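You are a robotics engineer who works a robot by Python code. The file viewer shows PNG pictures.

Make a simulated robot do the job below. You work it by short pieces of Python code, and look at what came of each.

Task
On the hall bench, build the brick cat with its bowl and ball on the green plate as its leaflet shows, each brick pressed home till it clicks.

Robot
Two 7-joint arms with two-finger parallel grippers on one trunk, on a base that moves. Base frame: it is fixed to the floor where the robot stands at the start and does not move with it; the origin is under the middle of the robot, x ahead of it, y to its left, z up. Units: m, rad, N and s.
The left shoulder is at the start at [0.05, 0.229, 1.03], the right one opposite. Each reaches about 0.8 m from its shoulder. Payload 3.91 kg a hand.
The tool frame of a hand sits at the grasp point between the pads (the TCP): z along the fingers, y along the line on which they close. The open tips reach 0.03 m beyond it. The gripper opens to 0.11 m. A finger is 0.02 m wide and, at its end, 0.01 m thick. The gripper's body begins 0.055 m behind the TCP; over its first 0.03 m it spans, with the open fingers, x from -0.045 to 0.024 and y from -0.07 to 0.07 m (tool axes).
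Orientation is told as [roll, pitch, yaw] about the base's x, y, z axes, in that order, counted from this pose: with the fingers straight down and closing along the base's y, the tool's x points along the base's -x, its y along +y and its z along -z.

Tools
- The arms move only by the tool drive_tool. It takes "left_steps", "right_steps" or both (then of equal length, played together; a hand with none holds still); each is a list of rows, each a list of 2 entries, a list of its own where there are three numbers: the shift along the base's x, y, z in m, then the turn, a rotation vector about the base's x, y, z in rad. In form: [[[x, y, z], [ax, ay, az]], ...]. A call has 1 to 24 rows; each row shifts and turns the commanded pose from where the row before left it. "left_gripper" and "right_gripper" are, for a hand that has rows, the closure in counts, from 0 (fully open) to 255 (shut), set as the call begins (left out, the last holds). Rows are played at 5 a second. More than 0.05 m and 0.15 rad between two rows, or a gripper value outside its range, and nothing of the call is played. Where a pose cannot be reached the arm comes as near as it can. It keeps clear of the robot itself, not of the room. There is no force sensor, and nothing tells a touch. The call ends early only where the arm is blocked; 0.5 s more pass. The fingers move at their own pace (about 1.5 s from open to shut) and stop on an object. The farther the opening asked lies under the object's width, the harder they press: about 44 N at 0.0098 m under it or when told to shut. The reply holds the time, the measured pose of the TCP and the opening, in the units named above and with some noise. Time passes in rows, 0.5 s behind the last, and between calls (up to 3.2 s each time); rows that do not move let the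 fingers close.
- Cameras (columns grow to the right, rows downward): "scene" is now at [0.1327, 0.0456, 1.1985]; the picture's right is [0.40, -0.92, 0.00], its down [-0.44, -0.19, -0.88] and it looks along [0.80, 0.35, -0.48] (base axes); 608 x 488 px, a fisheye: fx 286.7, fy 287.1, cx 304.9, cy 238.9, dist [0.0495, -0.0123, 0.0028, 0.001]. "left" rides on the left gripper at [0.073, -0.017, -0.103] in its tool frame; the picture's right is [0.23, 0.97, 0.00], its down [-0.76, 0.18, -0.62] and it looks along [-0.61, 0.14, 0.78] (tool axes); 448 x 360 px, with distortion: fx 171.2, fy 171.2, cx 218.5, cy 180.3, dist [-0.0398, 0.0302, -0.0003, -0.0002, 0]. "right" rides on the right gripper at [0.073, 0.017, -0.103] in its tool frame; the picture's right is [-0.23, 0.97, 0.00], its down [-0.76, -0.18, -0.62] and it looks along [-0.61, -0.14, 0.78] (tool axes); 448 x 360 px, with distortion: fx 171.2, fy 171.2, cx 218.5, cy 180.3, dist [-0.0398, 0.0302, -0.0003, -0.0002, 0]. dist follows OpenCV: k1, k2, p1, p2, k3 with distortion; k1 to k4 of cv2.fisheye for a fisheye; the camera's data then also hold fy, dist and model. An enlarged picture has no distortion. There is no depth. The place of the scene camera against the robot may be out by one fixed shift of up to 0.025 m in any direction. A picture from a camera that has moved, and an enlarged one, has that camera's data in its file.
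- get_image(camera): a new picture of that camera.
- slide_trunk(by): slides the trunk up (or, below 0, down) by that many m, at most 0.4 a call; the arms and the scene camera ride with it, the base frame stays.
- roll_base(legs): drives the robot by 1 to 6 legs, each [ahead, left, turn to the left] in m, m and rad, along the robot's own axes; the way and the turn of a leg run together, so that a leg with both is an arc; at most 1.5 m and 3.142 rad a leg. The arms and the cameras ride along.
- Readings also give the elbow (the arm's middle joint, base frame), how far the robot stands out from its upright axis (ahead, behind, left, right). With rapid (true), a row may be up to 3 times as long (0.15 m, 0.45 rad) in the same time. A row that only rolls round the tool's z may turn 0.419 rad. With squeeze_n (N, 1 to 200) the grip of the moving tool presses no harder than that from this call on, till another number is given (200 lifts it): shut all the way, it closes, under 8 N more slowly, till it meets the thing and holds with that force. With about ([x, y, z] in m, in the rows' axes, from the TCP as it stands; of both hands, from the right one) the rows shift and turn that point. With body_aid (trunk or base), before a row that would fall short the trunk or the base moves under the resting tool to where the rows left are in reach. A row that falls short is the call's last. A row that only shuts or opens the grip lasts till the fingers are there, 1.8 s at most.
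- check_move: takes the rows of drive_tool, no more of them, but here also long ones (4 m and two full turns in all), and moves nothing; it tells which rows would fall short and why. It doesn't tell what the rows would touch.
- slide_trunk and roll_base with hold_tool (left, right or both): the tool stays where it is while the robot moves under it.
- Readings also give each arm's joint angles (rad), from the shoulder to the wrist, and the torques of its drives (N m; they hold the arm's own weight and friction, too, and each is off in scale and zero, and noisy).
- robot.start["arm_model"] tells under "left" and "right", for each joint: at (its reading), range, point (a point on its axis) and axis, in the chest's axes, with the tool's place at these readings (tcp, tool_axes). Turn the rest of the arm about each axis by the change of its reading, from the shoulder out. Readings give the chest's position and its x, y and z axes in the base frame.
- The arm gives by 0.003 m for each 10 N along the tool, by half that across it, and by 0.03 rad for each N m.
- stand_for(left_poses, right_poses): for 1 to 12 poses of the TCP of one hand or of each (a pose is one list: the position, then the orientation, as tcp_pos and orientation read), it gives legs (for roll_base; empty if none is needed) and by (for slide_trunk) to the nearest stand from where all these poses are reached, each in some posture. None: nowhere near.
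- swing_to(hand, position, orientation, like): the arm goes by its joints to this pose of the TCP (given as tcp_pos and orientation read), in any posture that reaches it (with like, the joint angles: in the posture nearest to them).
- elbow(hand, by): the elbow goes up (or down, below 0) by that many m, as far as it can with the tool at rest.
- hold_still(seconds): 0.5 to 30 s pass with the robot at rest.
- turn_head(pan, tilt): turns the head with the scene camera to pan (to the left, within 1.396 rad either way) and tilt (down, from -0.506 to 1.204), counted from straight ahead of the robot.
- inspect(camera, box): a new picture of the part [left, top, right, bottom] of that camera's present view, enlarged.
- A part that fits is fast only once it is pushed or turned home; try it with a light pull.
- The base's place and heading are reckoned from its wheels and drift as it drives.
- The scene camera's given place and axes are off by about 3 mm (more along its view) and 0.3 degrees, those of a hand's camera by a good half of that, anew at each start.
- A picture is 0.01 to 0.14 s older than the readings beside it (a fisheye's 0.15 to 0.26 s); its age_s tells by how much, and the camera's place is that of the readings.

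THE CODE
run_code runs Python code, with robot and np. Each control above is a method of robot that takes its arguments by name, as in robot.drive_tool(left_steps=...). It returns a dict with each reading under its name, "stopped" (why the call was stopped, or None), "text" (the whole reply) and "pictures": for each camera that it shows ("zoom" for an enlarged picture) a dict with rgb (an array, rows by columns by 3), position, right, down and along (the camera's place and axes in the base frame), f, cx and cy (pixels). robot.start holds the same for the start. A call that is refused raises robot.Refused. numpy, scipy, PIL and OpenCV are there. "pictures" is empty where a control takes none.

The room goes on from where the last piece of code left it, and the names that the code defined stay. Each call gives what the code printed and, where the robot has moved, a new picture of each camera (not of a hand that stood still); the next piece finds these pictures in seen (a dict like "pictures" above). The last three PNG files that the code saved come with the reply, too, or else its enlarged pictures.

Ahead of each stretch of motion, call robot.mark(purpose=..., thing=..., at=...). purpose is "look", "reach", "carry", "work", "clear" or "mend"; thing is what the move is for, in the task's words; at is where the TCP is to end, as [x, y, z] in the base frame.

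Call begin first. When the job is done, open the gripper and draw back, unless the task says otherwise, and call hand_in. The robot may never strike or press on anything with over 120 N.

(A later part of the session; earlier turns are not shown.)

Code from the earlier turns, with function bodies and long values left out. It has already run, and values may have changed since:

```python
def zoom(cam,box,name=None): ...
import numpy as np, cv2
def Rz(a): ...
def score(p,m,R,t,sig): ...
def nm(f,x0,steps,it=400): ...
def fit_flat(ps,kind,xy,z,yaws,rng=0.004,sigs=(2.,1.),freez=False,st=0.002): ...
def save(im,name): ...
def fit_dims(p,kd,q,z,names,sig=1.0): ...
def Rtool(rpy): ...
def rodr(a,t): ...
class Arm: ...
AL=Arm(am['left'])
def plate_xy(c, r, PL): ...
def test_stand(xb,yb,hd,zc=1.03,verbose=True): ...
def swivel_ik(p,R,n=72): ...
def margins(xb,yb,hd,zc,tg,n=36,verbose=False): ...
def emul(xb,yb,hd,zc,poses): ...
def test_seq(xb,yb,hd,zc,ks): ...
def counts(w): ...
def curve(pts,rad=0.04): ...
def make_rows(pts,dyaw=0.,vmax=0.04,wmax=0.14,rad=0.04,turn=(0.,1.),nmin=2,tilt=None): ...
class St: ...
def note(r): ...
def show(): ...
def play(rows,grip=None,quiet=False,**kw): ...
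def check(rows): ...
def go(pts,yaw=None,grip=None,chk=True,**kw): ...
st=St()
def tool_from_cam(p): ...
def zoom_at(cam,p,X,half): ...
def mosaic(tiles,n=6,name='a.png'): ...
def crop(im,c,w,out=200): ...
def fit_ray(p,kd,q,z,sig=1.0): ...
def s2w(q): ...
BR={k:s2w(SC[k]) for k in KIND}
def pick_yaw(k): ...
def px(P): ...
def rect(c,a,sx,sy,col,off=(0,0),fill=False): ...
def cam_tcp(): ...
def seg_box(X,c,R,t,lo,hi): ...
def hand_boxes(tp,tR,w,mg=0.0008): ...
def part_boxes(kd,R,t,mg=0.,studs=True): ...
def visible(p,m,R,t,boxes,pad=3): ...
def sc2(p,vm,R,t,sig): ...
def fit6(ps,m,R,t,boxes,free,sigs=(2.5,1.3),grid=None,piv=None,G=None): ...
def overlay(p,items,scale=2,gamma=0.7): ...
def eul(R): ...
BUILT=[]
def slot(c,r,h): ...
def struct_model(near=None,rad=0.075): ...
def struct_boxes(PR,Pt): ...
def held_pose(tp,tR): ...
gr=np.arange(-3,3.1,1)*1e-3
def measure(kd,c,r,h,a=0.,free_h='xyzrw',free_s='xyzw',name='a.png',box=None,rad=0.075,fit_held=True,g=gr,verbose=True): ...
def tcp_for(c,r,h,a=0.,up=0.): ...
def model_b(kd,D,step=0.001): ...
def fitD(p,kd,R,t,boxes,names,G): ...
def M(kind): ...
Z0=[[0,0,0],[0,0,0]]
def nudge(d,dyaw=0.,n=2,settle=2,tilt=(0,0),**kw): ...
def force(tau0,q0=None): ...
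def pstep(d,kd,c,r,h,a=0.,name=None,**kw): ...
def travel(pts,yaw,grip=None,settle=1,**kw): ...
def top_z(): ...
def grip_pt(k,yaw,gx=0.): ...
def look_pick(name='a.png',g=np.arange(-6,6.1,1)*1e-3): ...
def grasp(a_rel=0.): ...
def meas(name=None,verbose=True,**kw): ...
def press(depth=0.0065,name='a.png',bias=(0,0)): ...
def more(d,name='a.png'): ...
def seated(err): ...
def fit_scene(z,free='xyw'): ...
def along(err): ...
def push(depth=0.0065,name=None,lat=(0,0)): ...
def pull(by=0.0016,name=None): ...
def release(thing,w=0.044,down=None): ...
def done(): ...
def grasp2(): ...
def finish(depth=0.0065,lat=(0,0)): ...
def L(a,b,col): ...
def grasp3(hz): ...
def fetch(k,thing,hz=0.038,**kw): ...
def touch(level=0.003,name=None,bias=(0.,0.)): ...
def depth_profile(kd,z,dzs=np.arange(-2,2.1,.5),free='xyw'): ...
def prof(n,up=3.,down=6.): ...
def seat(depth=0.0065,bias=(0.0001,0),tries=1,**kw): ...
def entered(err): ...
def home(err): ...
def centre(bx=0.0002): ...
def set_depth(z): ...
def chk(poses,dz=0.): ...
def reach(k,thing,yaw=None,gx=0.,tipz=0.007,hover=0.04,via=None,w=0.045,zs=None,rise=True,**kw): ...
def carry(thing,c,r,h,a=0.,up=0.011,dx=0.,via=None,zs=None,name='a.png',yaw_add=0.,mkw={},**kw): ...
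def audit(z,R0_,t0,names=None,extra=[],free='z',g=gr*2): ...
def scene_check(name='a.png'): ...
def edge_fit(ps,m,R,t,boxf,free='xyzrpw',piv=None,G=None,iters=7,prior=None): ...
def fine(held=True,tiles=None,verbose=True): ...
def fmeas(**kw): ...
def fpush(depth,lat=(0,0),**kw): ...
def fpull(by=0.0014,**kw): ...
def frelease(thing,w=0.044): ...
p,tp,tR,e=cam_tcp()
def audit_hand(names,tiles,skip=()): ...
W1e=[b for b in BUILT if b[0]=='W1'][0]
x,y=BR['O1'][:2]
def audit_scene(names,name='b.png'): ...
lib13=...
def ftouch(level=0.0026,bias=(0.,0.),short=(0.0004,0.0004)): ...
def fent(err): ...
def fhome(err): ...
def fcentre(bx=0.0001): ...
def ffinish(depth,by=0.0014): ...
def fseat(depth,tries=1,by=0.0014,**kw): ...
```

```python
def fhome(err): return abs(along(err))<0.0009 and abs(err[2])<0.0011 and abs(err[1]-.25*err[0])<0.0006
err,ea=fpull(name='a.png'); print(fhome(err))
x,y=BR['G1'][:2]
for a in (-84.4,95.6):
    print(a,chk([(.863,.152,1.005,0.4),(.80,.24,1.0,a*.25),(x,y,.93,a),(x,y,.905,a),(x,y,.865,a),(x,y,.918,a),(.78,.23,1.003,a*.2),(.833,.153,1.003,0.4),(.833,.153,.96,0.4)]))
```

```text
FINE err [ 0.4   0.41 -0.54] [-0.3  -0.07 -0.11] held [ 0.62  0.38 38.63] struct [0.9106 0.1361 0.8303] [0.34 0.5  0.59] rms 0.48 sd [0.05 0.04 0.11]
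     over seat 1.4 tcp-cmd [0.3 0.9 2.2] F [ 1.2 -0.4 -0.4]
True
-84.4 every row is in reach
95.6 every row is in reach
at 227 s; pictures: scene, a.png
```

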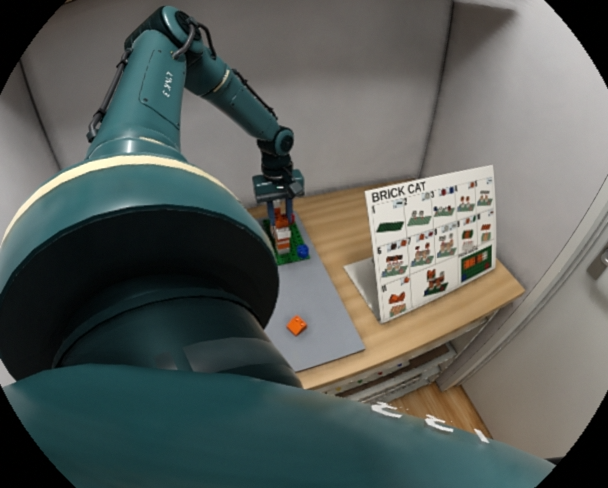

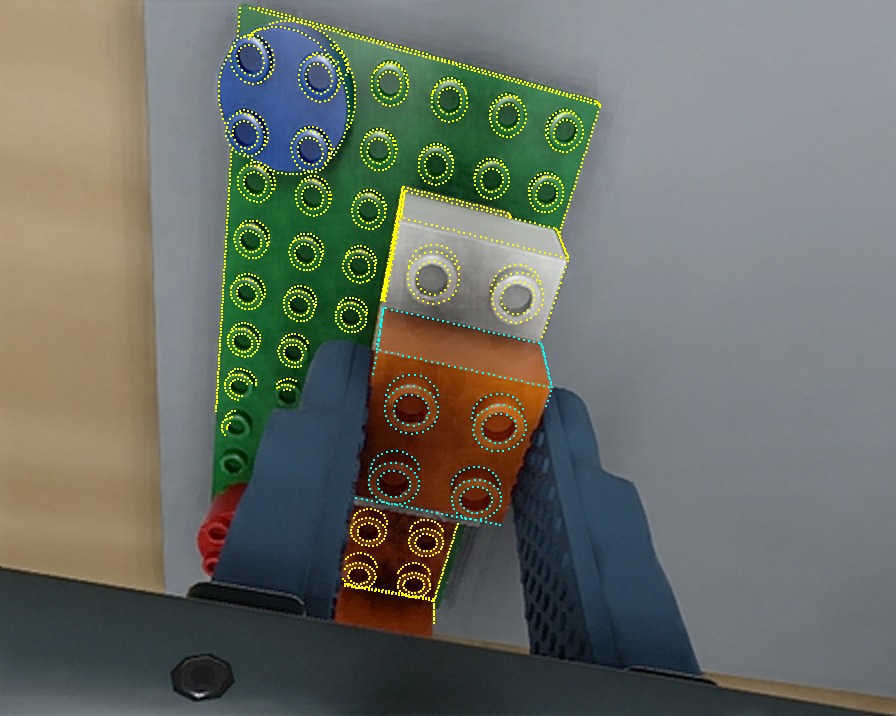

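```python
done(); frelease('orange 2x2 brick (face)')
reach('G1','green 1x2 brick (front eye)',gx=-0.005,via=[[0.815,0.225,1.002]])
```

```text
plate [0.9114 0.1366 0.829 ] 0.42
t 232.9 cmd [0.6643 0.4809 0.9042] -84.45 | meas-cmd mm [-0.5  3.   1.4] rpy [  0.23   0.17 -84.05] open 44.2 q [-0.37  2.06 -1.62  2.24  1.95  0.44 -0.68] stop None
G1 shift mm [-0.8 -0.9] deg 0.5 s 0.61 free z [ 0.4 -1.4 -2.9] | d [  0.2  -0.6 -40. ] dyaw 0.34 tcp-cmd [-1.   2.1  1.8] rp [0.21 0.15]
at 233 s; pictures: scene, left, a.png
```

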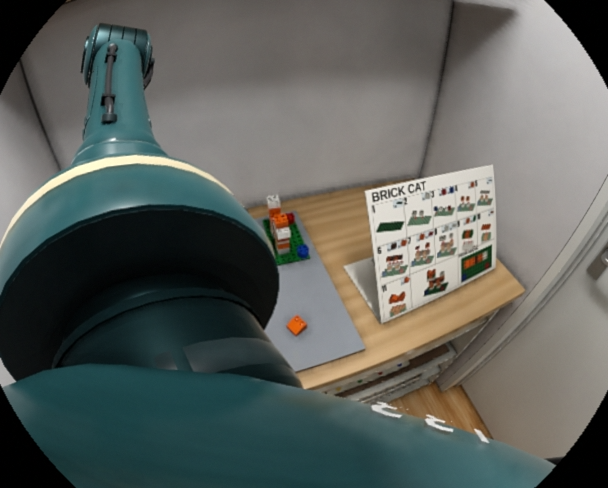

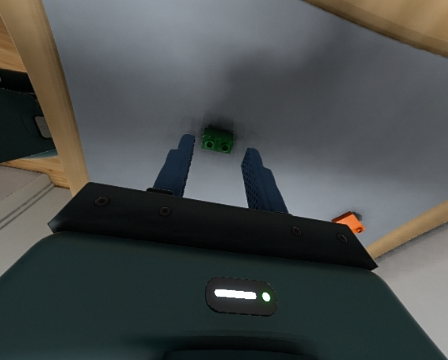

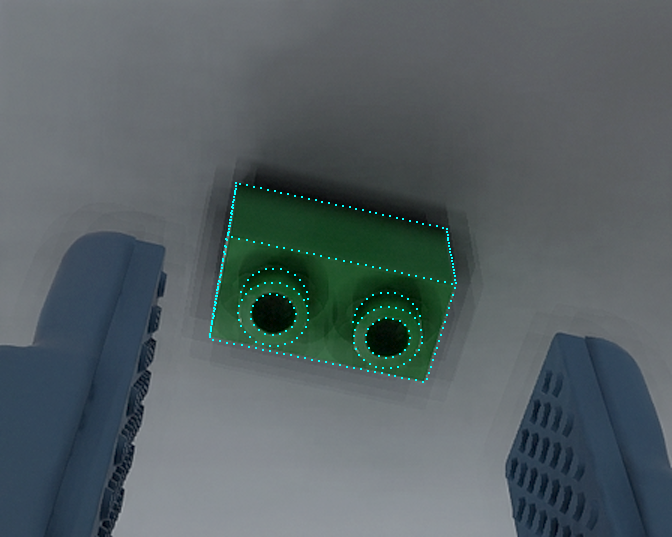

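```python
grasp3(0.0362)
carry('green 1x2 brick onto the front end of the white 2x4',1,1.5,.096,dx=-0.0035,mkw=dict(box=[120,60,320,220],rad=0.13,free_s='xyzw'))
st.job['tiles']=[[170,110,280,198],[155,70,265,158],[160,140,260,220],[205,85,315,173]]
fine(held=2)
```

```text
t 234.5 cmd [0.6645 0.4803 0.8646] -84.11 | meas-cmd mm [-0.4  2.5  1.4] rpy [  0.23   0.17 -83.77] open 30.4 q [-0.41  1.93 -1.53  2.16  2.11  0.44 -0.8 ] stop None
 held [-5.54  0.36 38.87] [-0.21 -0.04 -0.69] s 0.73 mat z 0.8275
t 239.3 cmd [0.8303 0.1493 0.9731] 1.11 | meas-cmd mm [0.6 2.6 1.6] rpy [0.29 0.23 1.15] open 30.4 q [-0.54  2.22 -0.36  1.73  2.28 -0.65  1.1 ] stop None
tcp [0.831  0.1523 0.9763] -cmd [0.73 2.98 3.19] rpy [0.19 0.16 1.3 ]
 held mm [-5.51  0.47 39.09] rot [ 0.    0.   -0.76] s 0.67 | struct shift [-0.77  2.29  0.94] [-0.12] s 0.64
 ERR (plate axes) mm [-2.16 -1.38 11.21] deg [0.19 0.16 0.24]
  FINE err [-2.57 -1.37 11.57] [ 0.08 -0.08  0.17] held [-5.37  0.39 38.72] struct [0.9105 0.1391 0.8296] [0.11 0.24 0.5 ] rms 0.43 sd [0.08 0.05 0.12]
at 239 s; pictures: scene, left, a.png
```

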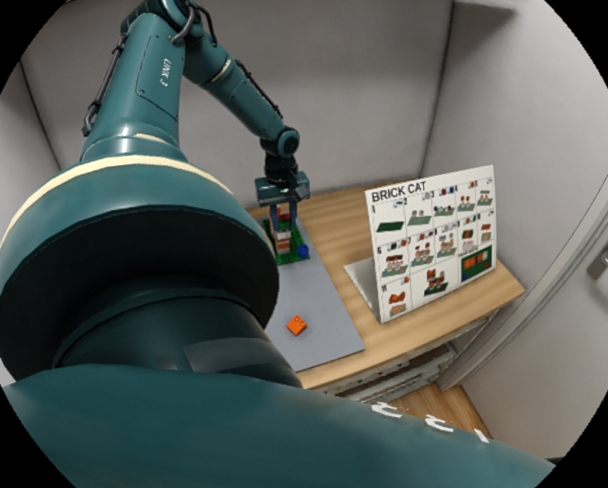

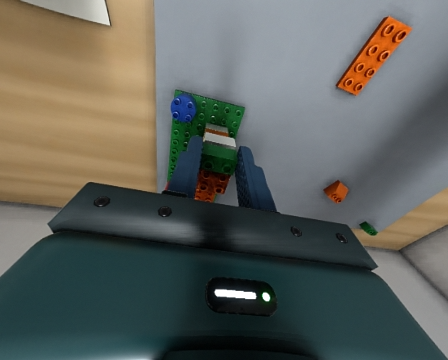

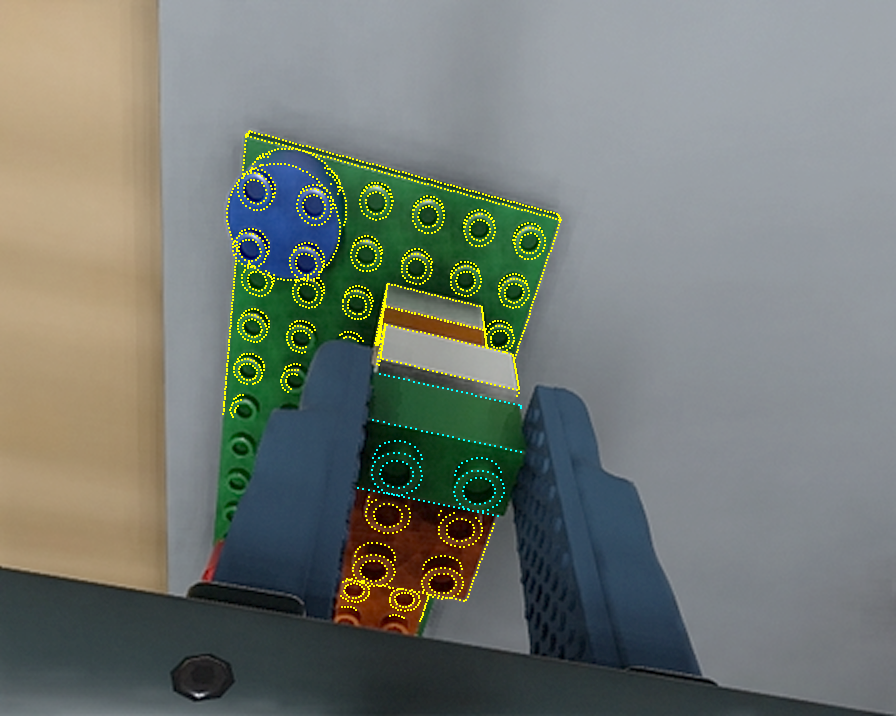

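```python
fseat(0.005,by=0.0011,bias=(0.0001,0),short=(0.,0.0004))
```

```text
FINE err [0.2  0.07 2.72] [-0.04 -0.1   0.26] held [-5.35  0.4  38.73] struct [0.9093 0.1391 0.8293] [0.47 0.26 0.53] rms 0.42 sd [0.08 0.05 0.12]
     over seat 2.6 tcp-cmd [0.  1.8 2.5] F [-0.5 -1.7 -2. ]
  FINE err [ 0.34  0.07 -0.62] [-0.   -0.1   0.11] held [-5.35  0.42 38.73] struct [0.9101 0.1398 0.829 ] [ 0.4  -0.06  0.45] rms 0.40 sd [0.1  0.05 0.13]
     over seat -5.0 tcp-cmd [-0.3  2.3  6.6] F [ 0.1 -0.7 -9. ]
  FINE err [ 0.25  0.06 -0.5 ] [-0.07 -0.17  0.3 ] held [-5.35  0.39 38.73] struct [0.9095 0.1386 0.8287] [0.35 0.46 0.55] rms 0.41 sd [0.09 0.05 0.13]
     over seat 1.1 tcp-cmd [0.  1.8 0.8] F [0.4 0.5 1.2]
HOLDS
at 243 s; pictures: scene, left, a.png
```

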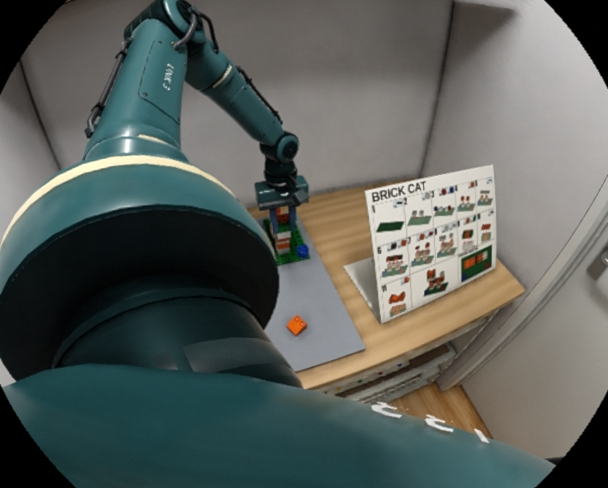

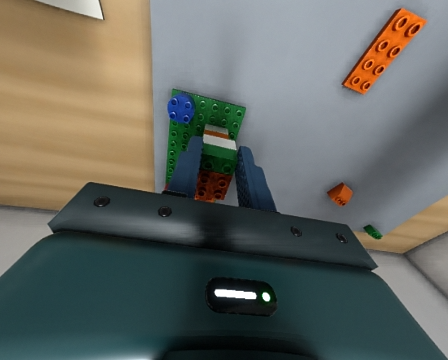

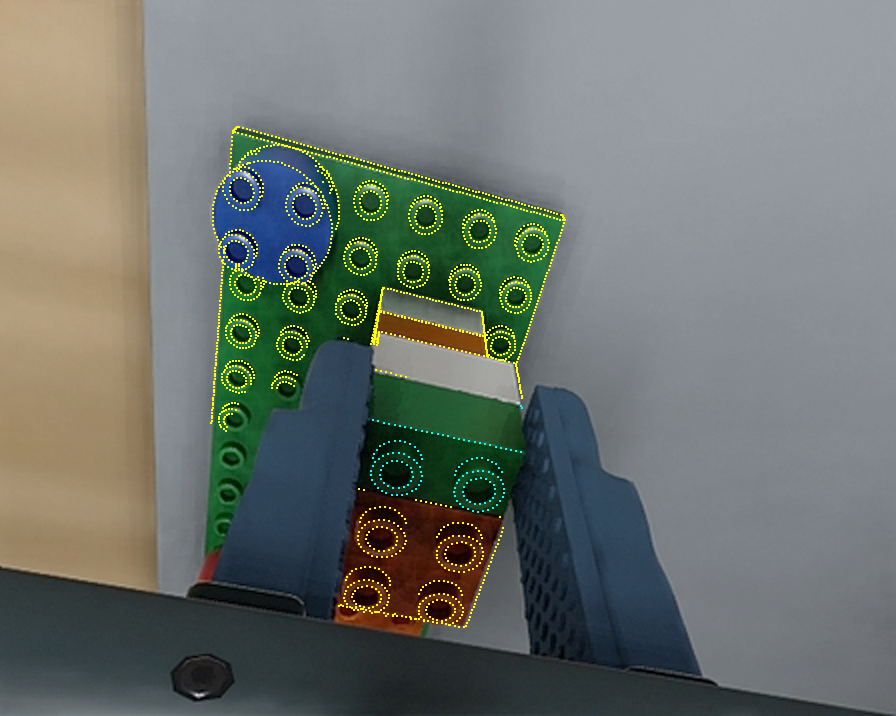

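```python
done(); frelease('green 1x2 brick (front eye)')
RDp=st.Pt+st.PR@slot(9.5,4.5,0.0301); print(RDp)
X,Y=RDp[:2]
print('at 1.25:',chk([(.834,.152,1.008,.5),(.90,.11,1.008,-30),(X,Y,.99,-75),(X,Y,.965,-75)]))
for dz in (-0.05,-0.07):
    x,y=BR['G2'][:2]; x2,y2=BR['S2'][:2]; x1,y1=BR['S1'][:2]
    print(dz,'ball+G2',chk([(.834,.152,1.008+dz,.5),(X,Y,.99+dz,-75),(X,Y,.88,-75),(X,Y,1.0,-75),(x,y,.93,-21),(x,y,.862,-21),(x,y,.92,-21),(.89,.155,1.0,0)],dz))
    print(dz,'S2 as front ear, hand reversed',chk([(.864,.152,1.03,.5),(x2,y2,.94,-64.7),(x2,y2,.862,-64.7),(x2,y2,.93,-64.7),(.76,.165,1.03,-130),(.846,.153,1.03,-179.5),(.846,.153,.975,-179.5)],dz))
    print(dz,'S2 front ear, 115',chk([(.864,.152,1.03,.5),(x2,y2,.94,115.3),(x2,y2,.862,115.3),(x2,y2,.93,115.3),(.76,.165,1.03,50),(.846,.153,1.03,.5),(.846,.153,.975,.5)],dz))
    print(dz,'S1 front ear, 155',chk([(.864,.152,1.03,.5),(x1,y1,.94,155),(x1,y1,.862,155),(x1,y1,.93,155),(.86,.25,1.03,50),(.846,.153,1.03,.5),(.846,.153,.975,.5)],dz))
    print(dz,'S2 rear ear',chk([(.846,.152,1.03,.5),(x2,y2,.94,-64.7),(x2,y2,.862,-64.7),(x2,y2,.93,-64.7),(.76,.165,1.04,-20),(.878,.153,1.04,.5),(.878,.153,.975,.5)],dz))
```

```text
plate [0.9107 0.1374 0.829 ] 0.48
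[0.975  0.106  0.8591]
at 1.25: every row is in reach
-0.05 ball+G2 every row is in reach
-0.05 S2 as front ear, hand reversed every row is in reach
-0.05 S2 front ear, 115 left hand would fall short: row 2, 3, 4, 5 (row 2: joint 2, 7 at its end (1 is at the shoulder); short by 0.061 m and 0.471 rad; another posture of the arm reaches the last pose; with body_aid the robot looks for a place from which the rows are in reach)
-0.05 S1 front ear, 155 every row is in reach
-0.05 S2 rear ear every row is in reach
-0.07 ball+G2 every row is in reach
-0.07 S2 as front ear, hand reversed every row is in reach
-0.07 S2 front ear, 115 left hand would fall short: row 2, 3, 4, 5 (row 2: joint 2, 7 at its end (1 is at the shoulder); short by 0.059 m and 0.454 rad; another posture of the arm reaches the last pose; with body_aid the robot looks for a place from which the rows are in reach)
-0.07 S1 front ear, 155 every row is in reach
-0.07 S2 rear ear every row is in reach
at 244 s; pictures: scene, left
```

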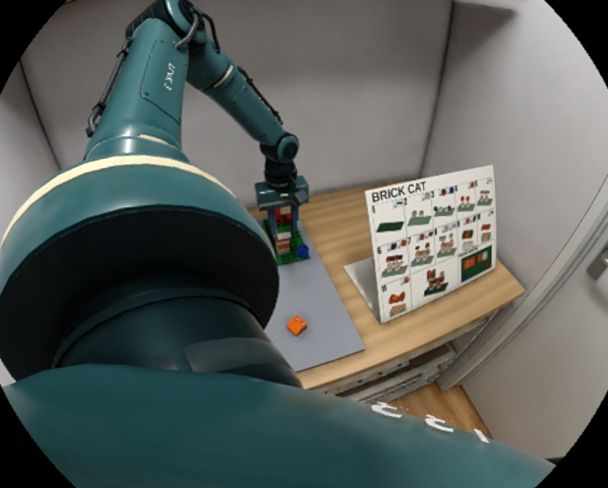

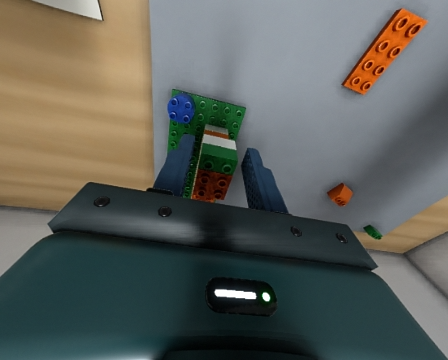

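```python
robot.mark(purpose='mend',thing='press the red ball fully home with the fingertips',at=[float(X),float(Y),0.889])
p0=st.cp+st.off
travel(np.array([[p0[0],p0[1],1.004],[0.90,0.125,1.004],[X,Y,1.0],[X,Y,0.99]])-st.off,np.radians(-75),rad=0.02,settle=0,turn=(.22,.95),vmax=0.04)
r=robot.slide_trunk(by=-0.06); st.cp[2]-=0.06; note(r); show()
go([[X-st.off[0],Y-st.off[1],0.898]],grip=counts(0.006),vmax=0.01)
p,tp,tR,e=cam_tcp(); print(tp,tp-st.cp)
zq=zoom('scene',[255,165,335,245],'a.png')
```

```text
t 248.0 cmd [0.975  0.1037 0.9882] -75.00 | meas-cmd mm [-0.3  2.1  0.7] rpy [  0.     0.34 -74.77] open 44.1 q [-1.17  2.09  0.36  0.85  2.35 -1.14 -0.59] stop None
t 249.3 cmd [0.975  0.1037 0.9282] -75.00 | meas-cmd mm [0.6 0.8 1.8] rpy [  0.     0.34 -74.77] open 44.1 q [-1.17  2.1   0.35  0.84  2.36 -1.13 -0.6 ] stop None
left hand would fall short: row 3, 4 (row 3: joint 1 at its end (1 is at the shoulder); short by 0.006 m and 0.0 rad; another posture of the arm reaches the last pose; with body_aid the robot looks for a place from which the rows are in reach)
Traceback (most recent call last):
  File "code112", line 6, in <module>
    go([[X-st.off[0],Y-st.off[1],0.898]],grip=counts(0.006),vmax=0.01)
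    ~~^^^^^^^^^^^^^^^^^^^^^^^^^^^^^^^^^^^^^^^^^^^^^^^^^^^^^^^^^^^^^^^^
RuntimeError: reach
at 249 s; pictures: scene, right, left
```

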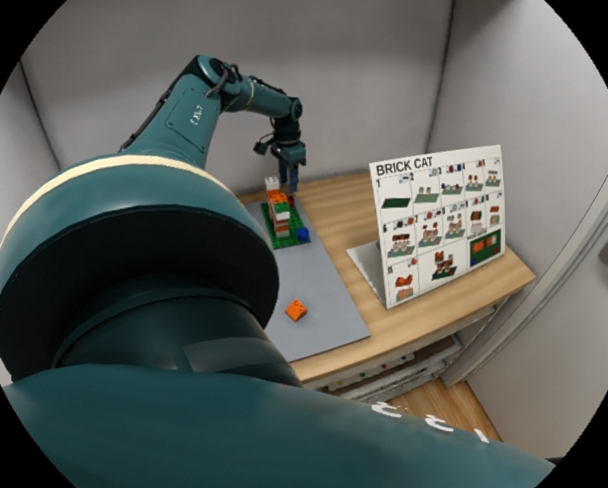

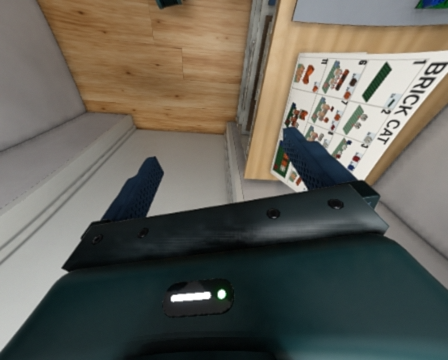

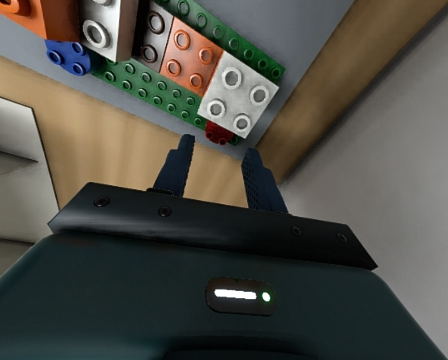

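```python
Rc=np.array(st.r['chest axes']).T; ch=np.array(st.r['chest position']); print(st.r['left_elbow'])
for z in (0.93,0.882):
    Q,E=swivel_ik(Rc.T@(np.array([X,Y,z])-ch),Rc.T@Rtool([0,0,np.radians(-75)]),36)
    ok=(Q>AL.rng[:,0]-.1).all(1)&(Q<AL.rng[:,1]).all(1)&(Q[:,5]<0)
    for q,e in zip(Q[ok],E[ok]):
        if q[1]>1.5 and q[0]<0.8: print(z,q.round(2),(Rc@e+ch).round(3))
```

```text
[0.7531, 0.2738, 1.2369]
0.93 [-1.2   2.04  0.5   0.85  2.23 -1.16 -0.57] [0.758 0.284 1.228]
0.93 [-1.15  2.11  0.29  0.85  2.41 -1.11 -0.62] [0.754 0.27  1.24 ]
0.93 [-1.12  2.18  0.11  0.85  2.6  -1.07 -0.69] [0.749 0.255 1.25 ]
0.93 [-1.12  2.25 -0.06  0.85  2.8  -1.03 -0.77] [0.743 0.239 1.257]
0.93 [-1.2   2.45 -0.48  0.85 -2.88 -1.03 -1.02] [0.721 0.187 1.259]
0.93 [-1.25  2.51 -0.61  0.85 -2.68 -1.05 -1.1 ] [0.713 0.171 1.253]
at 249 s; pictures: none, as the robot has not moved
```

```python
t=chk([(X,Y,.99-0.06,-75),(X,Y,.878,-75)],-0.06); print(t); assert 'every' in t
r=robot.slide_trunk(by=-0.06,hold_tool='left'); note(r); show(); print(r['stopped'],r['chest position'])
go([[X-st.off[0],Y-st.off[1],0.898]],grip=counts(0.006),vmax=0.01)
p,tp,tR,e=cam_tcp(); print(tp,tp-st.cp)
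zq=zoom('scene',[255,150,335,230],'a.png')
```

```text
every row is in reach
t 250.9 cmd [0.975  0.1037 0.9282] -75.00 | meas-cmd mm [0.6 0.7 1.7] rpy [  0.11   0.11 -74.77] open 44.1 q [-0.96  2.09  0.28  0.89  2.3  -1.24 -0.56] stop None
None [0.2215, 0.2966, 1.1299]
t 252.3 cmd [0.975  0.1037 0.898 ] -75.00 | meas-cmd mm [0.1 1.1 1.3] rpy [  0.11   0.11 -74.77] open 6.4 q [-1.06  2.09  0.31  0.88  2.32 -1.18 -0.57] stop None
[0.9759 0.1046 0.9001] [0.0009 0.0009 0.0021]
at 252 s; pictures: scene, right, left, a.png
```

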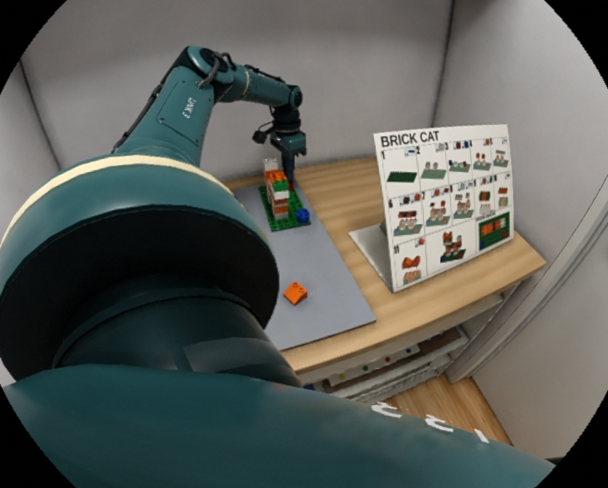

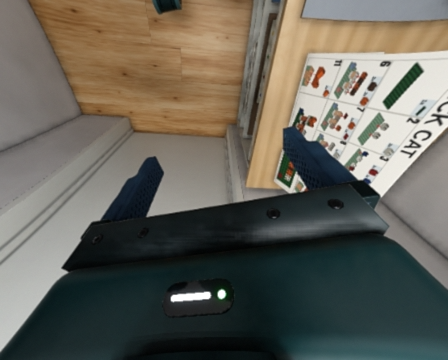

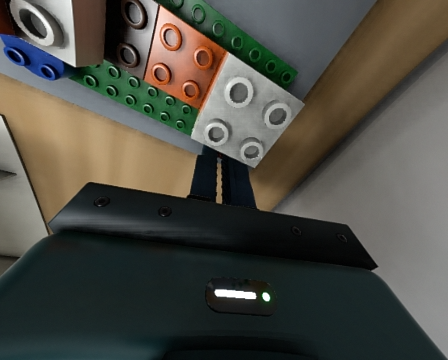

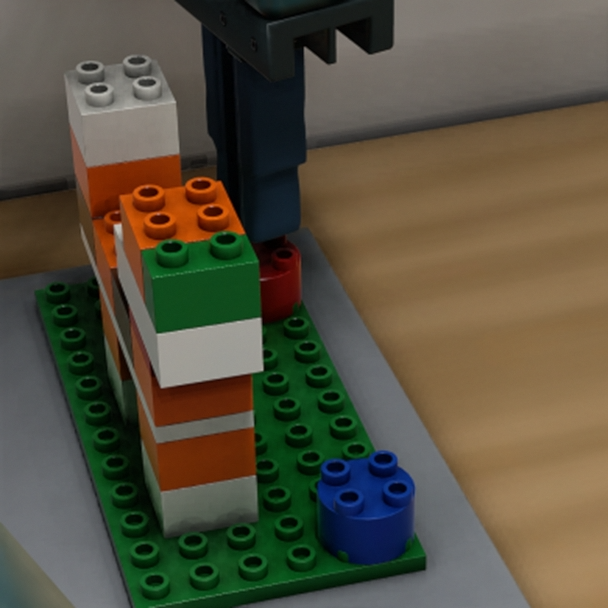

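```python
ps=[zoom('left',[100,0,320,176])]; HB=hand_boxes(tp,tR,st.open); m=struct_model()
PR,Pt,val,v=fit6(ps,m,st.PR,st.Pt,HB+struct_boxes(st.PR,st.Pt),'xyzw',sigs=(4,2,1.3),grid=dict(x=gr*1.3,y=gr*1.3))
T=Pt+PR@slot(9.5,4.5,0.0299); d=T+[0,0,0.032]-tp; print(Pt,eul(PR),val,d*1e3)
rd0=zoom('scene',[272,172,312,212]); assert np.hypot(*d[:2])<0.006 and -0.013<d[2]<-0.005
robot.mark(purpose='work',thing='press home: red round brick (ball)',at=[float(x) for x in T+[0,0,.032]])
tau0=st.tau.copy(); dz=-0.0085-0.0095
play([[[float(d[0]),float(d[1]),dz/6],[0,0,0]]]+[[[0,0,dz/6],[0,0,0]]]*5+[Z0]); print(force(tau0))
```

```text
[0.9118 0.1389 0.8295] [0.     0.     0.4144] 0.7476777448428625 [ 0.1815  2.7387 -8.7224]
t 253.8 cmd [0.9751 0.1064 0.88  ] -75.00 | meas-cmd mm [1.  0.9 9. ] rpy [  0.29   0.06 -74.71] open 6.4 q [-1.1   2.08  0.33  0.87  2.33 -1.16 -0.58] stop None
[  0.921   -3.2183 -14.5661]
at 254 s; pictures: scene, left, 981_zoom.png, 982_zoom.png
```

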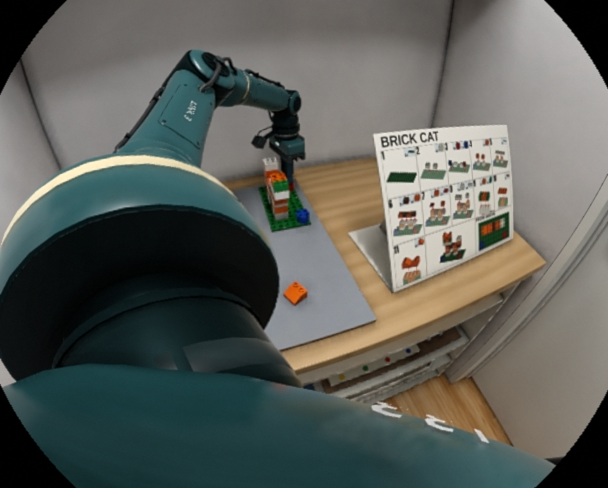

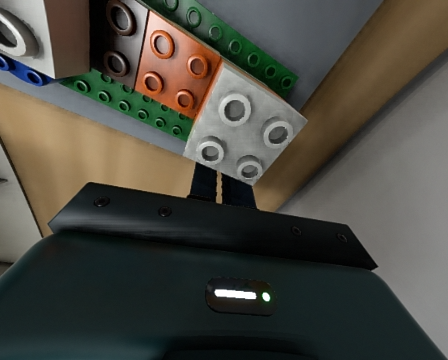

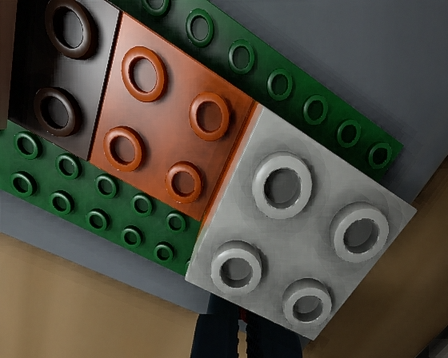

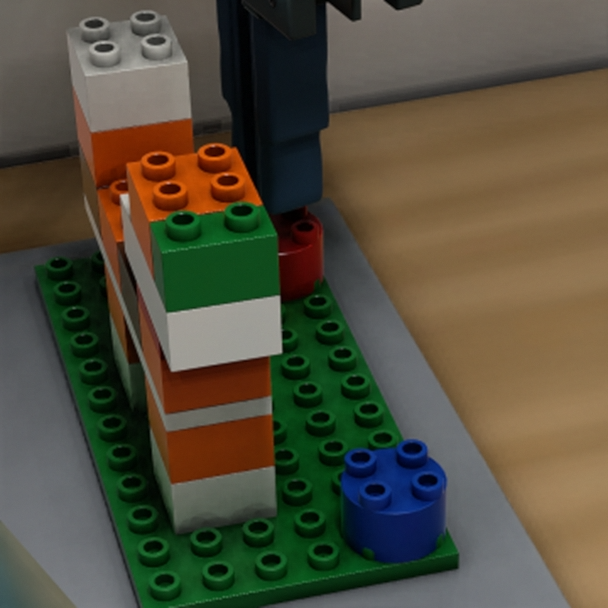

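```python
st.PR=Rz(np.radians(0.45)); st.Pt=np.array([0.9113,0.1385,0.829]); st.off=np.array([0.0004,0.0018,0.0015])
reach('G2','green 1x2 brick (rear eye)',gx=0.005,via=[[0.98,0.24,1.0]],turn=(.22,.92))
rd1=zoom('scene',[272,172,312,212])
def rd_height(z):
    so=np.array([0.010,-0.001,0.001]); mb=M('base'); B=struct_boxes(st.PR,st.Pt+so)
    PR,Pt,val,v=fit6([z],struct_model(),st.PR,st.Pt+so,B,'xyw',sigs=(2.5,1.2),grid=dict(x=gr*1.5,y=gr))
    PR,Pt,rs,sd=edge_fit([z],struct_model(),PR,Pt,struct_boxes,piv=Pt+[0,0,.04]); B=struct_boxes(PR,Pt); out={}
    for k,kd,c,r,h,a in BUILT:
        if k in('RD','BL','W1','O1','G1'):
            R,t=PR@Rz(a),Pt+PR@slot(c,r,h); R2,t2,rs,sd=edge_fit([z],M(kd),R,t,lambda R,t:B,'z'); out[k]=round((t2-t)[2]*1e3,2)
    R2,t2,rs,sd=edge_fit([z],mb,PR,Pt,lambda R,t:B,'z'); out['base']=round((t2-Pt)[2]*1e3,2); return out
print(rd_height(rd0)); print(rd_height(rd1))
save(np.hstack([rd0['rgb'][150:420,200:420],rd1['rgb'][150:420,200:420]]).repeat(2,0).repeat(2,1),'b.png')
```

```text
t 257.7 cmd [0.998  0.5512 0.9045] -21.07 | meas-cmd mm [-0.3  1.2  1.2] rpy [ -0.11   0.   -20.86] open 44.8 q [ 0.83  1.88 -1.78  0.66  2.47 -1.25 -0.55] stop None
G2 shift mm [0.6 1.1] deg 0.3 s 0.72 free z [ 0.6 -0.  -1.5] | d [ -1.    1.6 -39.6] dyaw 0.12 tcp-cmd [2.  1.3 1.1] rp [ 0.02 -0.05]
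{'RD': np.float64(0.34), 'BL': np.float64(-0.02), 'W1': np.float64(0.02), 'O1': np.float64(-0.03), 'G1': np.float64(-0.04), 'base': np.float64(-0.09)}
{'RD': np.float64(0.06), 'BL': np.float64(-0.04), 'W1': np.float64(0.05), 'O1': np.float64(-0.03), 'G1': np.float64(-0.03), 'base': np.float64(-0.09)}
at 258 s; pictures: scene, left, a.png, b.png
```

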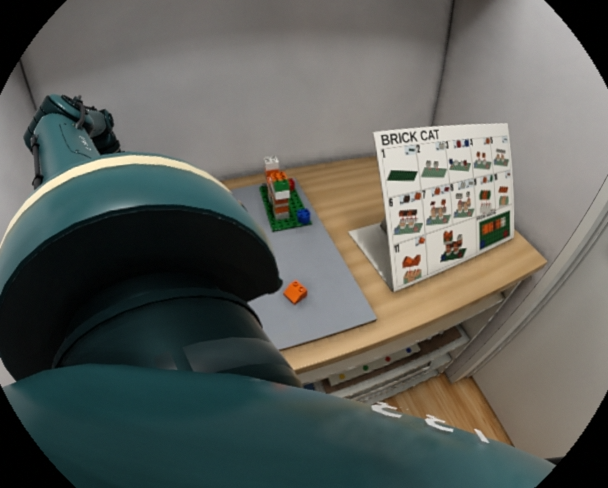

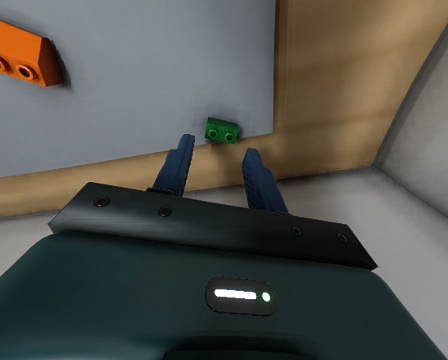

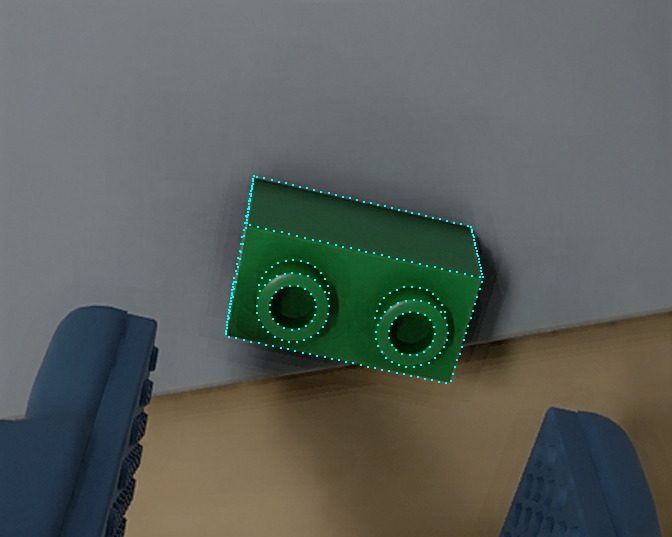

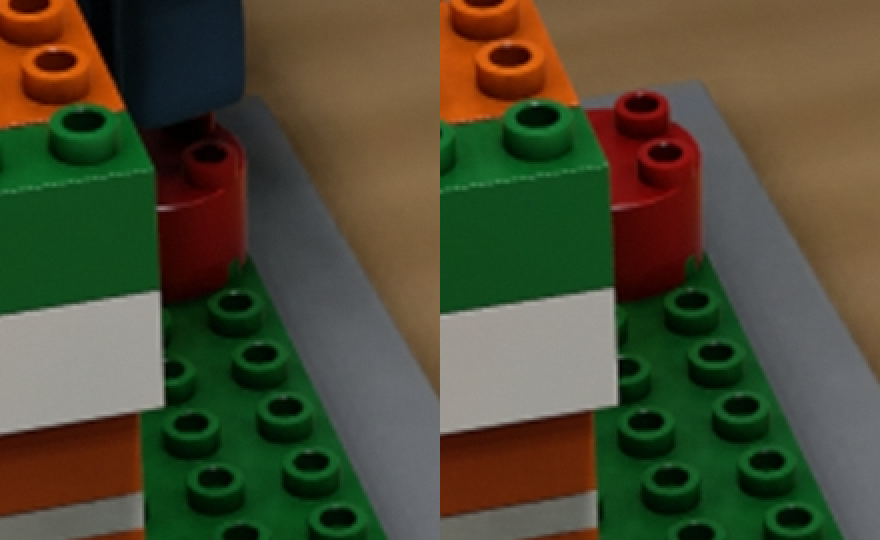

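```python
def scene_pose(z):
    so=np.array([0.010,-0.001,0.001]); B=struct_boxes(st.PR,st.Pt+so)
    PR,Pt,val,v=fit6([z],struct_model(),st.PR,st.Pt+so,B,'xyw',sigs=(2.5,1.2),grid=dict(x=gr*2.5,y=gr*1.5))
    return Pt,eul(PR)[2],val
for z in (rd0,rd1): print(z['position'],z['cx'],z['cy'],z['f'],scene_pose(z))
save(np.hstack([rd0['rgb'],rd1['rgb']]),'b.png')
print([l['chest'] for l in st.log[-4:]])
```

```text
[0.3284 0.2425 1.2716] 408.2 679.8 2268.1 (array([0.9208, 0.1379, 0.83  ]), np.float64(0.9387913139676797), np.float64(0.7253423074216544))
[0.3285 0.2425 1.2686] 408.2 679.8 2268.1 (array([0.9164, 0.1364, 0.83  ]), np.float64(0.6290566505486517), np.float64(0.6897750539670323))
[array([0.2215, 0.2966, 1.1299]), array([0.2216, 0.2966, 1.1299]), array([0.2187, 0.2976, 1.1303]), array([0.221 , 0.2959, 1.1274])]
at 258 s; pictures: b.png
```

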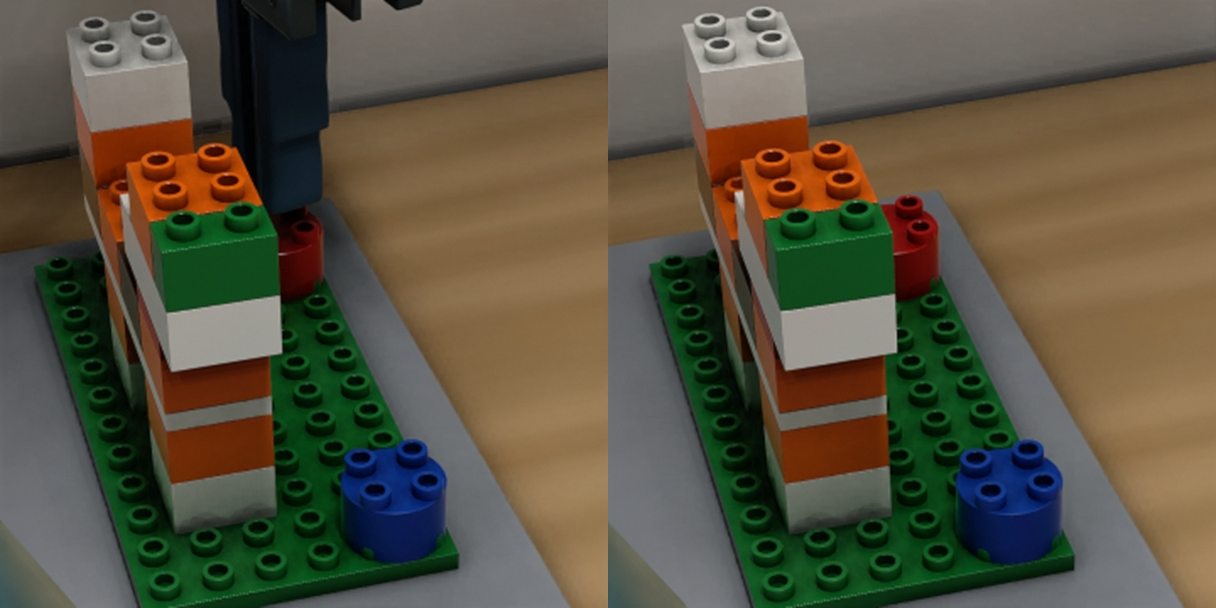

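```python
st.Pt=np.array([0.9069,0.137,0.829]); st.PR=Rz(np.radians(0.15))
grasp3(0.0368)
carry('green 1x2 brick onto the rear end of the white 2x4',4,1.5,.096,dx=0.004,mkw=dict(box=[120,40,320,200],rad=0.13,free_s='xyzw'))
st.job['tiles']=[[170,100,280,188],[150,45,260,133],[160,130,260,210],[195,55,305,143]]
fine(held=2)
```

```text
t 259.5 cmd [0.997  0.5528 0.8652] -20.95 | meas-cmd mm [-0.   1.5  1.1] rpy [  0.     0.06 -20.86] open 30.4 q [ 1.03  1.82 -2.01  0.62  2.49 -1.19 -0.57] stop None
 held [ 4.9   0.36 38.5 ] [-0.1   0.11  0.19] s 0.71 mat z 0.8294
t 263.2 cmd [0.8914 0.1508 0.973 ] -0.04 | meas-cmd mm [-0.8  1.2 -0.3] rpy [0.11 0.06 0.  ] open 30.4 q [-0.12  1.97 -0.22  1.5   2.01 -1.28  1.06] stop None
tcp [0.892  0.1512 0.9722] -cmd [ 0.62  0.44 -0.77] rpy [0.13 0.01 0.  ]
 held mm [ 4.47  0.63 39.32] rot [-0.   -0.    0.16] s 0.74 | struct shift [-0.98 -0.95 -1.91] [0.07] s 0.69
 ERR (plate axes) mm [ 5.62 -0.07  9.82] deg [ 0.13  0.01 -0.06]
  FINE err [ 5.53 -0.16 10.03] [-0.18  0.05  0.28] held [ 4.75  0.43 38.66] struct [0.9058 0.1365 0.8275] [ 0.31 -0.04  0.09] rms 0.54 sd [0.02 0.02 0.08]
at 263 s; pictures: scene, left, a.png
```

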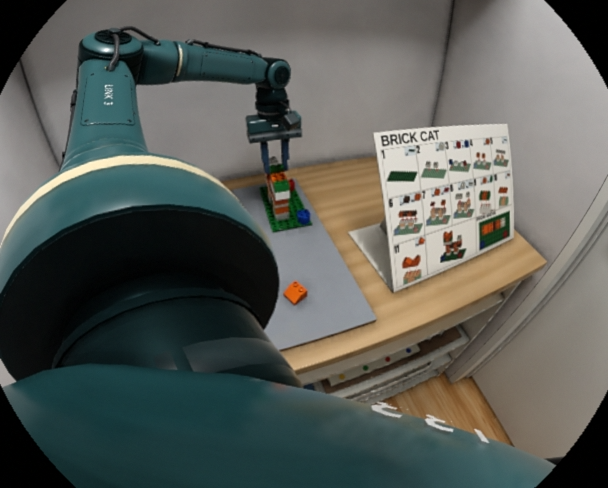

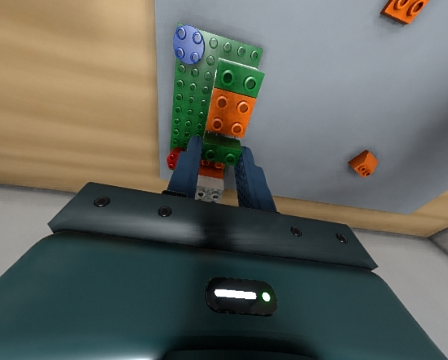

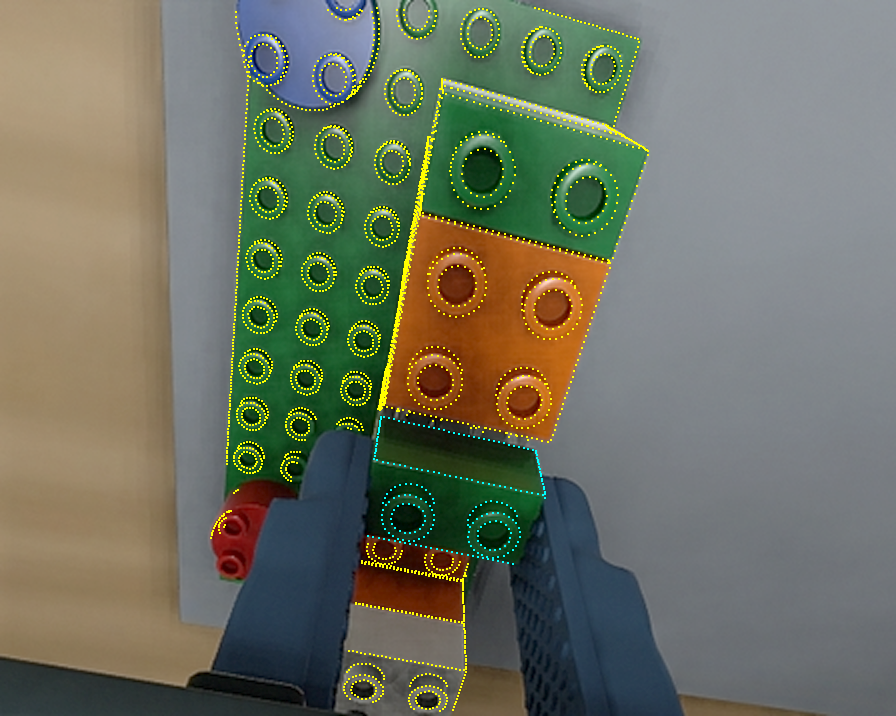

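```python
fseat(0.005,by=0.0012,bias=(0.0,0),short=(0.,0.0004))
```

```text
FINE err [0.17 0.78 3.24] [-0.17  0.05  0.13] held [ 4.75  0.47 38.66] struct [0.906  0.1365 0.8288] [ 0.39 -0.07  0.33] rms 0.48 sd [0.02 0.02 0.08]
     over seat 2.6 tcp-cmd [-0.1  1.3  1.3] F [-1.3 -0.7 -0.8]
  FINE err [0.19 0.26 3.4 ] [-0.28 -0.    0.09] held [ 4.76  0.45 38.66] struct [0.906  0.1375 0.8288] [ 0.45 -0.07  0.34] rms 0.51 sd [0.03 0.02 0.09]
     over seat 2.6 tcp-cmd [-0.1  2.3  1.5] F [-1.1  0.4  0.2]
  FINE err [ 0.55  0.37 -1.42] [-0.23 -0.26  0.24] held [ 4.78  0.48 38.66] struct [0.9045 0.1362 0.8299] [0.38 0.18 0.38] rms 0.48 sd [0.02 0.02 0.08]
     over seat -5.0 tcp-cmd [0.3 1.5 4.3] F [-0.4 -1.5 -5.1]
NOT HOME
at 266 s; pictures: scene, left, 1033_zoom.png, 1034_zoom.png, 1035_zoom.png
```

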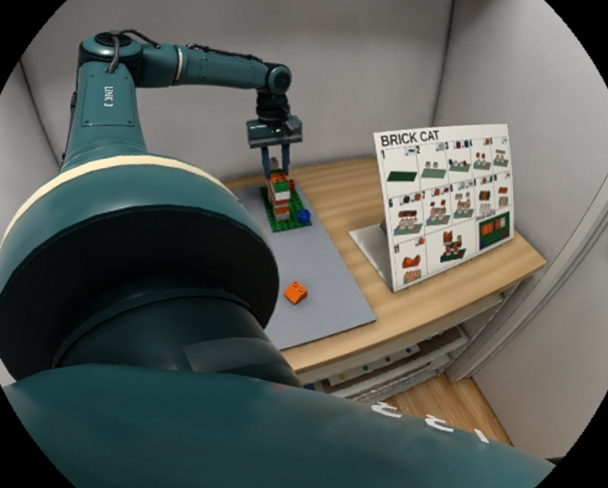

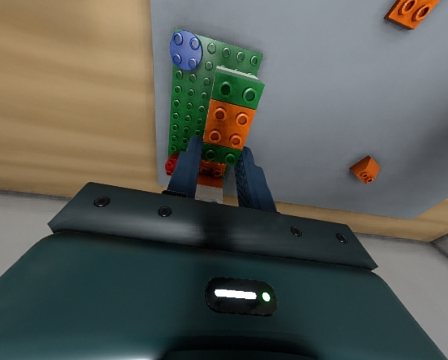

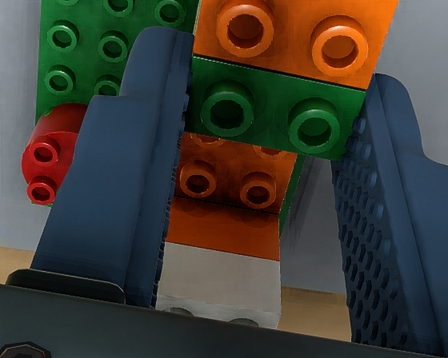

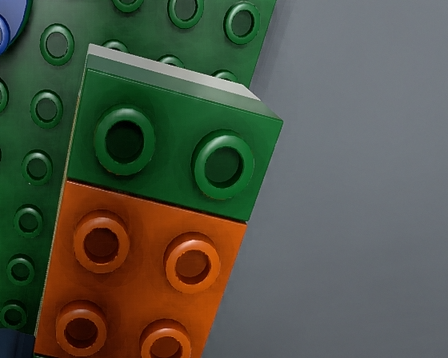

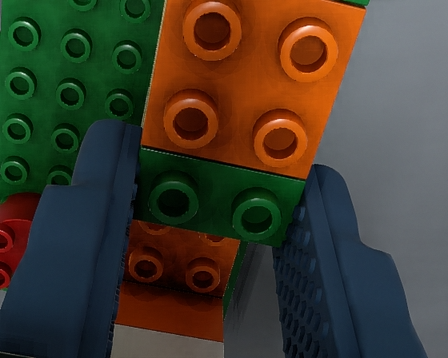

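```python
err,ea=fpush(0.0062)
st.job['z0']-=0.0005
err,ea=fpull(0.0013,name='a.png')
```

```text
FINE err [ 0.51  0.27 -1.27] [-0.14 -0.22  0.33] held [ 4.79  0.44 38.67] struct [0.9046 0.1361 0.8298] [0.38 0.14 0.34] rms 0.50 sd [0.02 0.02 0.08]
     over seat -6.2 tcp-cmd [0.3 1.4 5.6] F [-1.3 -2.9 -6.7]
  FINE err [ 0.51  0.27 -1.15] [-0.14 -0.43  0.39] held [ 4.79  0.44 38.67] struct [0.9047 0.136  0.8302] [ 0.06  1.13 -0.16] rms 0.50 sd [0.02 0.02 0.08]
     over seat 1.3 tcp-cmd [0.8 1.6 0.8] F [-1.7 -0.5  0.4]
at 268 s; pictures: scene, a.png
```

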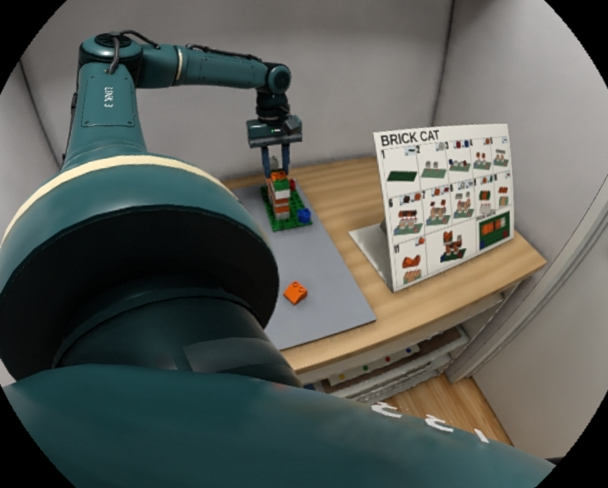

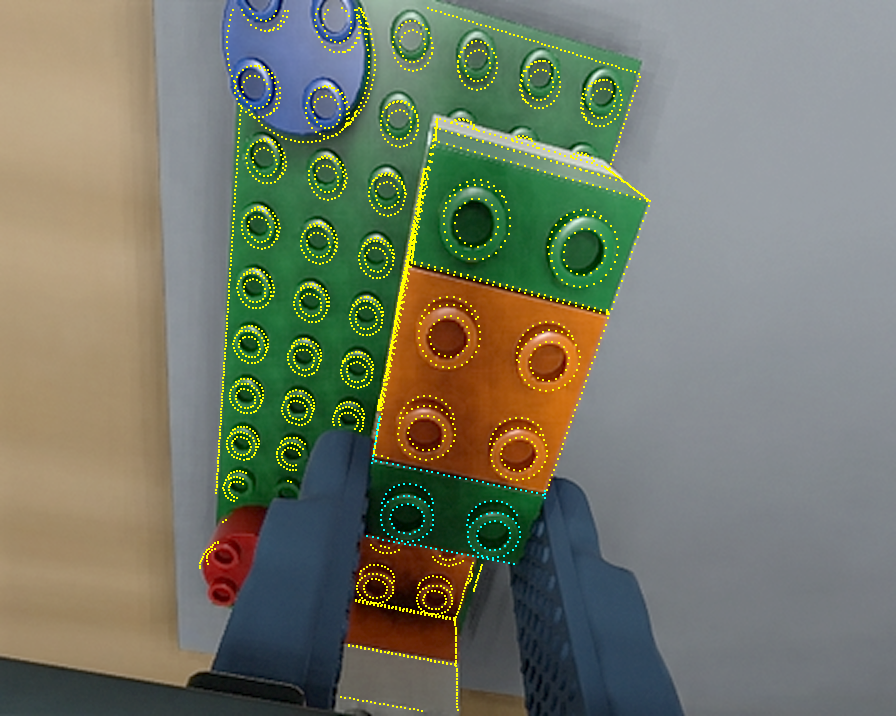

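```python
BUILT.append(('G2','12',4,1.5,.096,0.)); st.Pt=np.array([0.905,0.1364,0.829]); st.PR=Rz(np.radians(0.1))
frelease('green 1x2 brick (rear eye)')
st.off=np.array([0.0004,0.0015,0.001])
reach('P4','orange 2x4 plate',tipz=0.003,hover=0.042,via=[[0.83,0.215,0.998]])
def audit2(names,name='b.png',box=[252,148,322,218]):
    z=zoom('scene',box); so=np.array([0.010,-0.001,0.001]); mb=M('base'); B=struct_boxes(st.PR,st.Pt+so); z2=zoom('scene',[box[0]+5,box[1]+35,box[2]-5,box[3]+25])
    PR,Pt,val,v=fit6([z],struct_model(),st.PR,st.Pt+so,B,'xyw',sigs=(2.5,1.2),grid=dict(x=gr*1.5,y=gr))
    PR,Pt,rs,sd=edge_fit([z,z2],struct_model(),PR,Pt,struct_boxes,piv=Pt+[0,0,.04]); B=struct_boxes(PR,Pt); out={}
    for k,kd,c,r,h,a in BUILT:
        if k in names:
            try:
                R,t=PR@Rz(a),Pt+PR@slot(c,r,h); R2,t2,rs,sd=edge_fit([z,z2],M(kd),R,t,lambda R,t:B,'z'); out[k]=round(float((t2-t)[2]*1e3),2)
            except Exception: pass
    R2,t2,rs,sd=edge_fit([z,z2],mb,PR,Pt,lambda R,t:B,'z'); out['base']=round(float((t2-Pt)[2]*1e3),2); print(Pt,eul(PR).round(2),out)
    save(cv2.resize(z['rgb'][:,120:520],None,fx=1.5,fy=1.5,interpolation=cv2.INTER_CUBIC),name); return PR,Pt
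audit2(['RD','BL','W1','O1','G1','G2','W4'])
```

```text
t 272.5 cmd [0.7276 0.3094 0.903 ] -5.39 | meas-cmd mm [-0.3  1.9  2.2] rpy [-0.06  0.06 -5.1 ] open 44.2 q [ 0.5   2.36 -1.25  2.33  1.8  -0.73  1.13] stop None
P4 shift mm [ 0.9 -1.9] deg 0.1 s 0.80 free z [-0.3 -0.   0.6] | d [  1.   -2.5 -43.5] dyaw -0.17 tcp-cmd [0.3 2.1 2.5] rp [0.06 0.  ]
[0.9152 0.1362 0.8297] [0.28 0.17 0.34] {'RD': 0.12, 'BL': -0.1, 'W4': 0.17, 'W1': 0.03, 'O1': -0.02, 'G1': 0.06, 'G2': -0.08, 'base': -0.07}
at 272 s; pictures: scene, left, a.png, b.png
```

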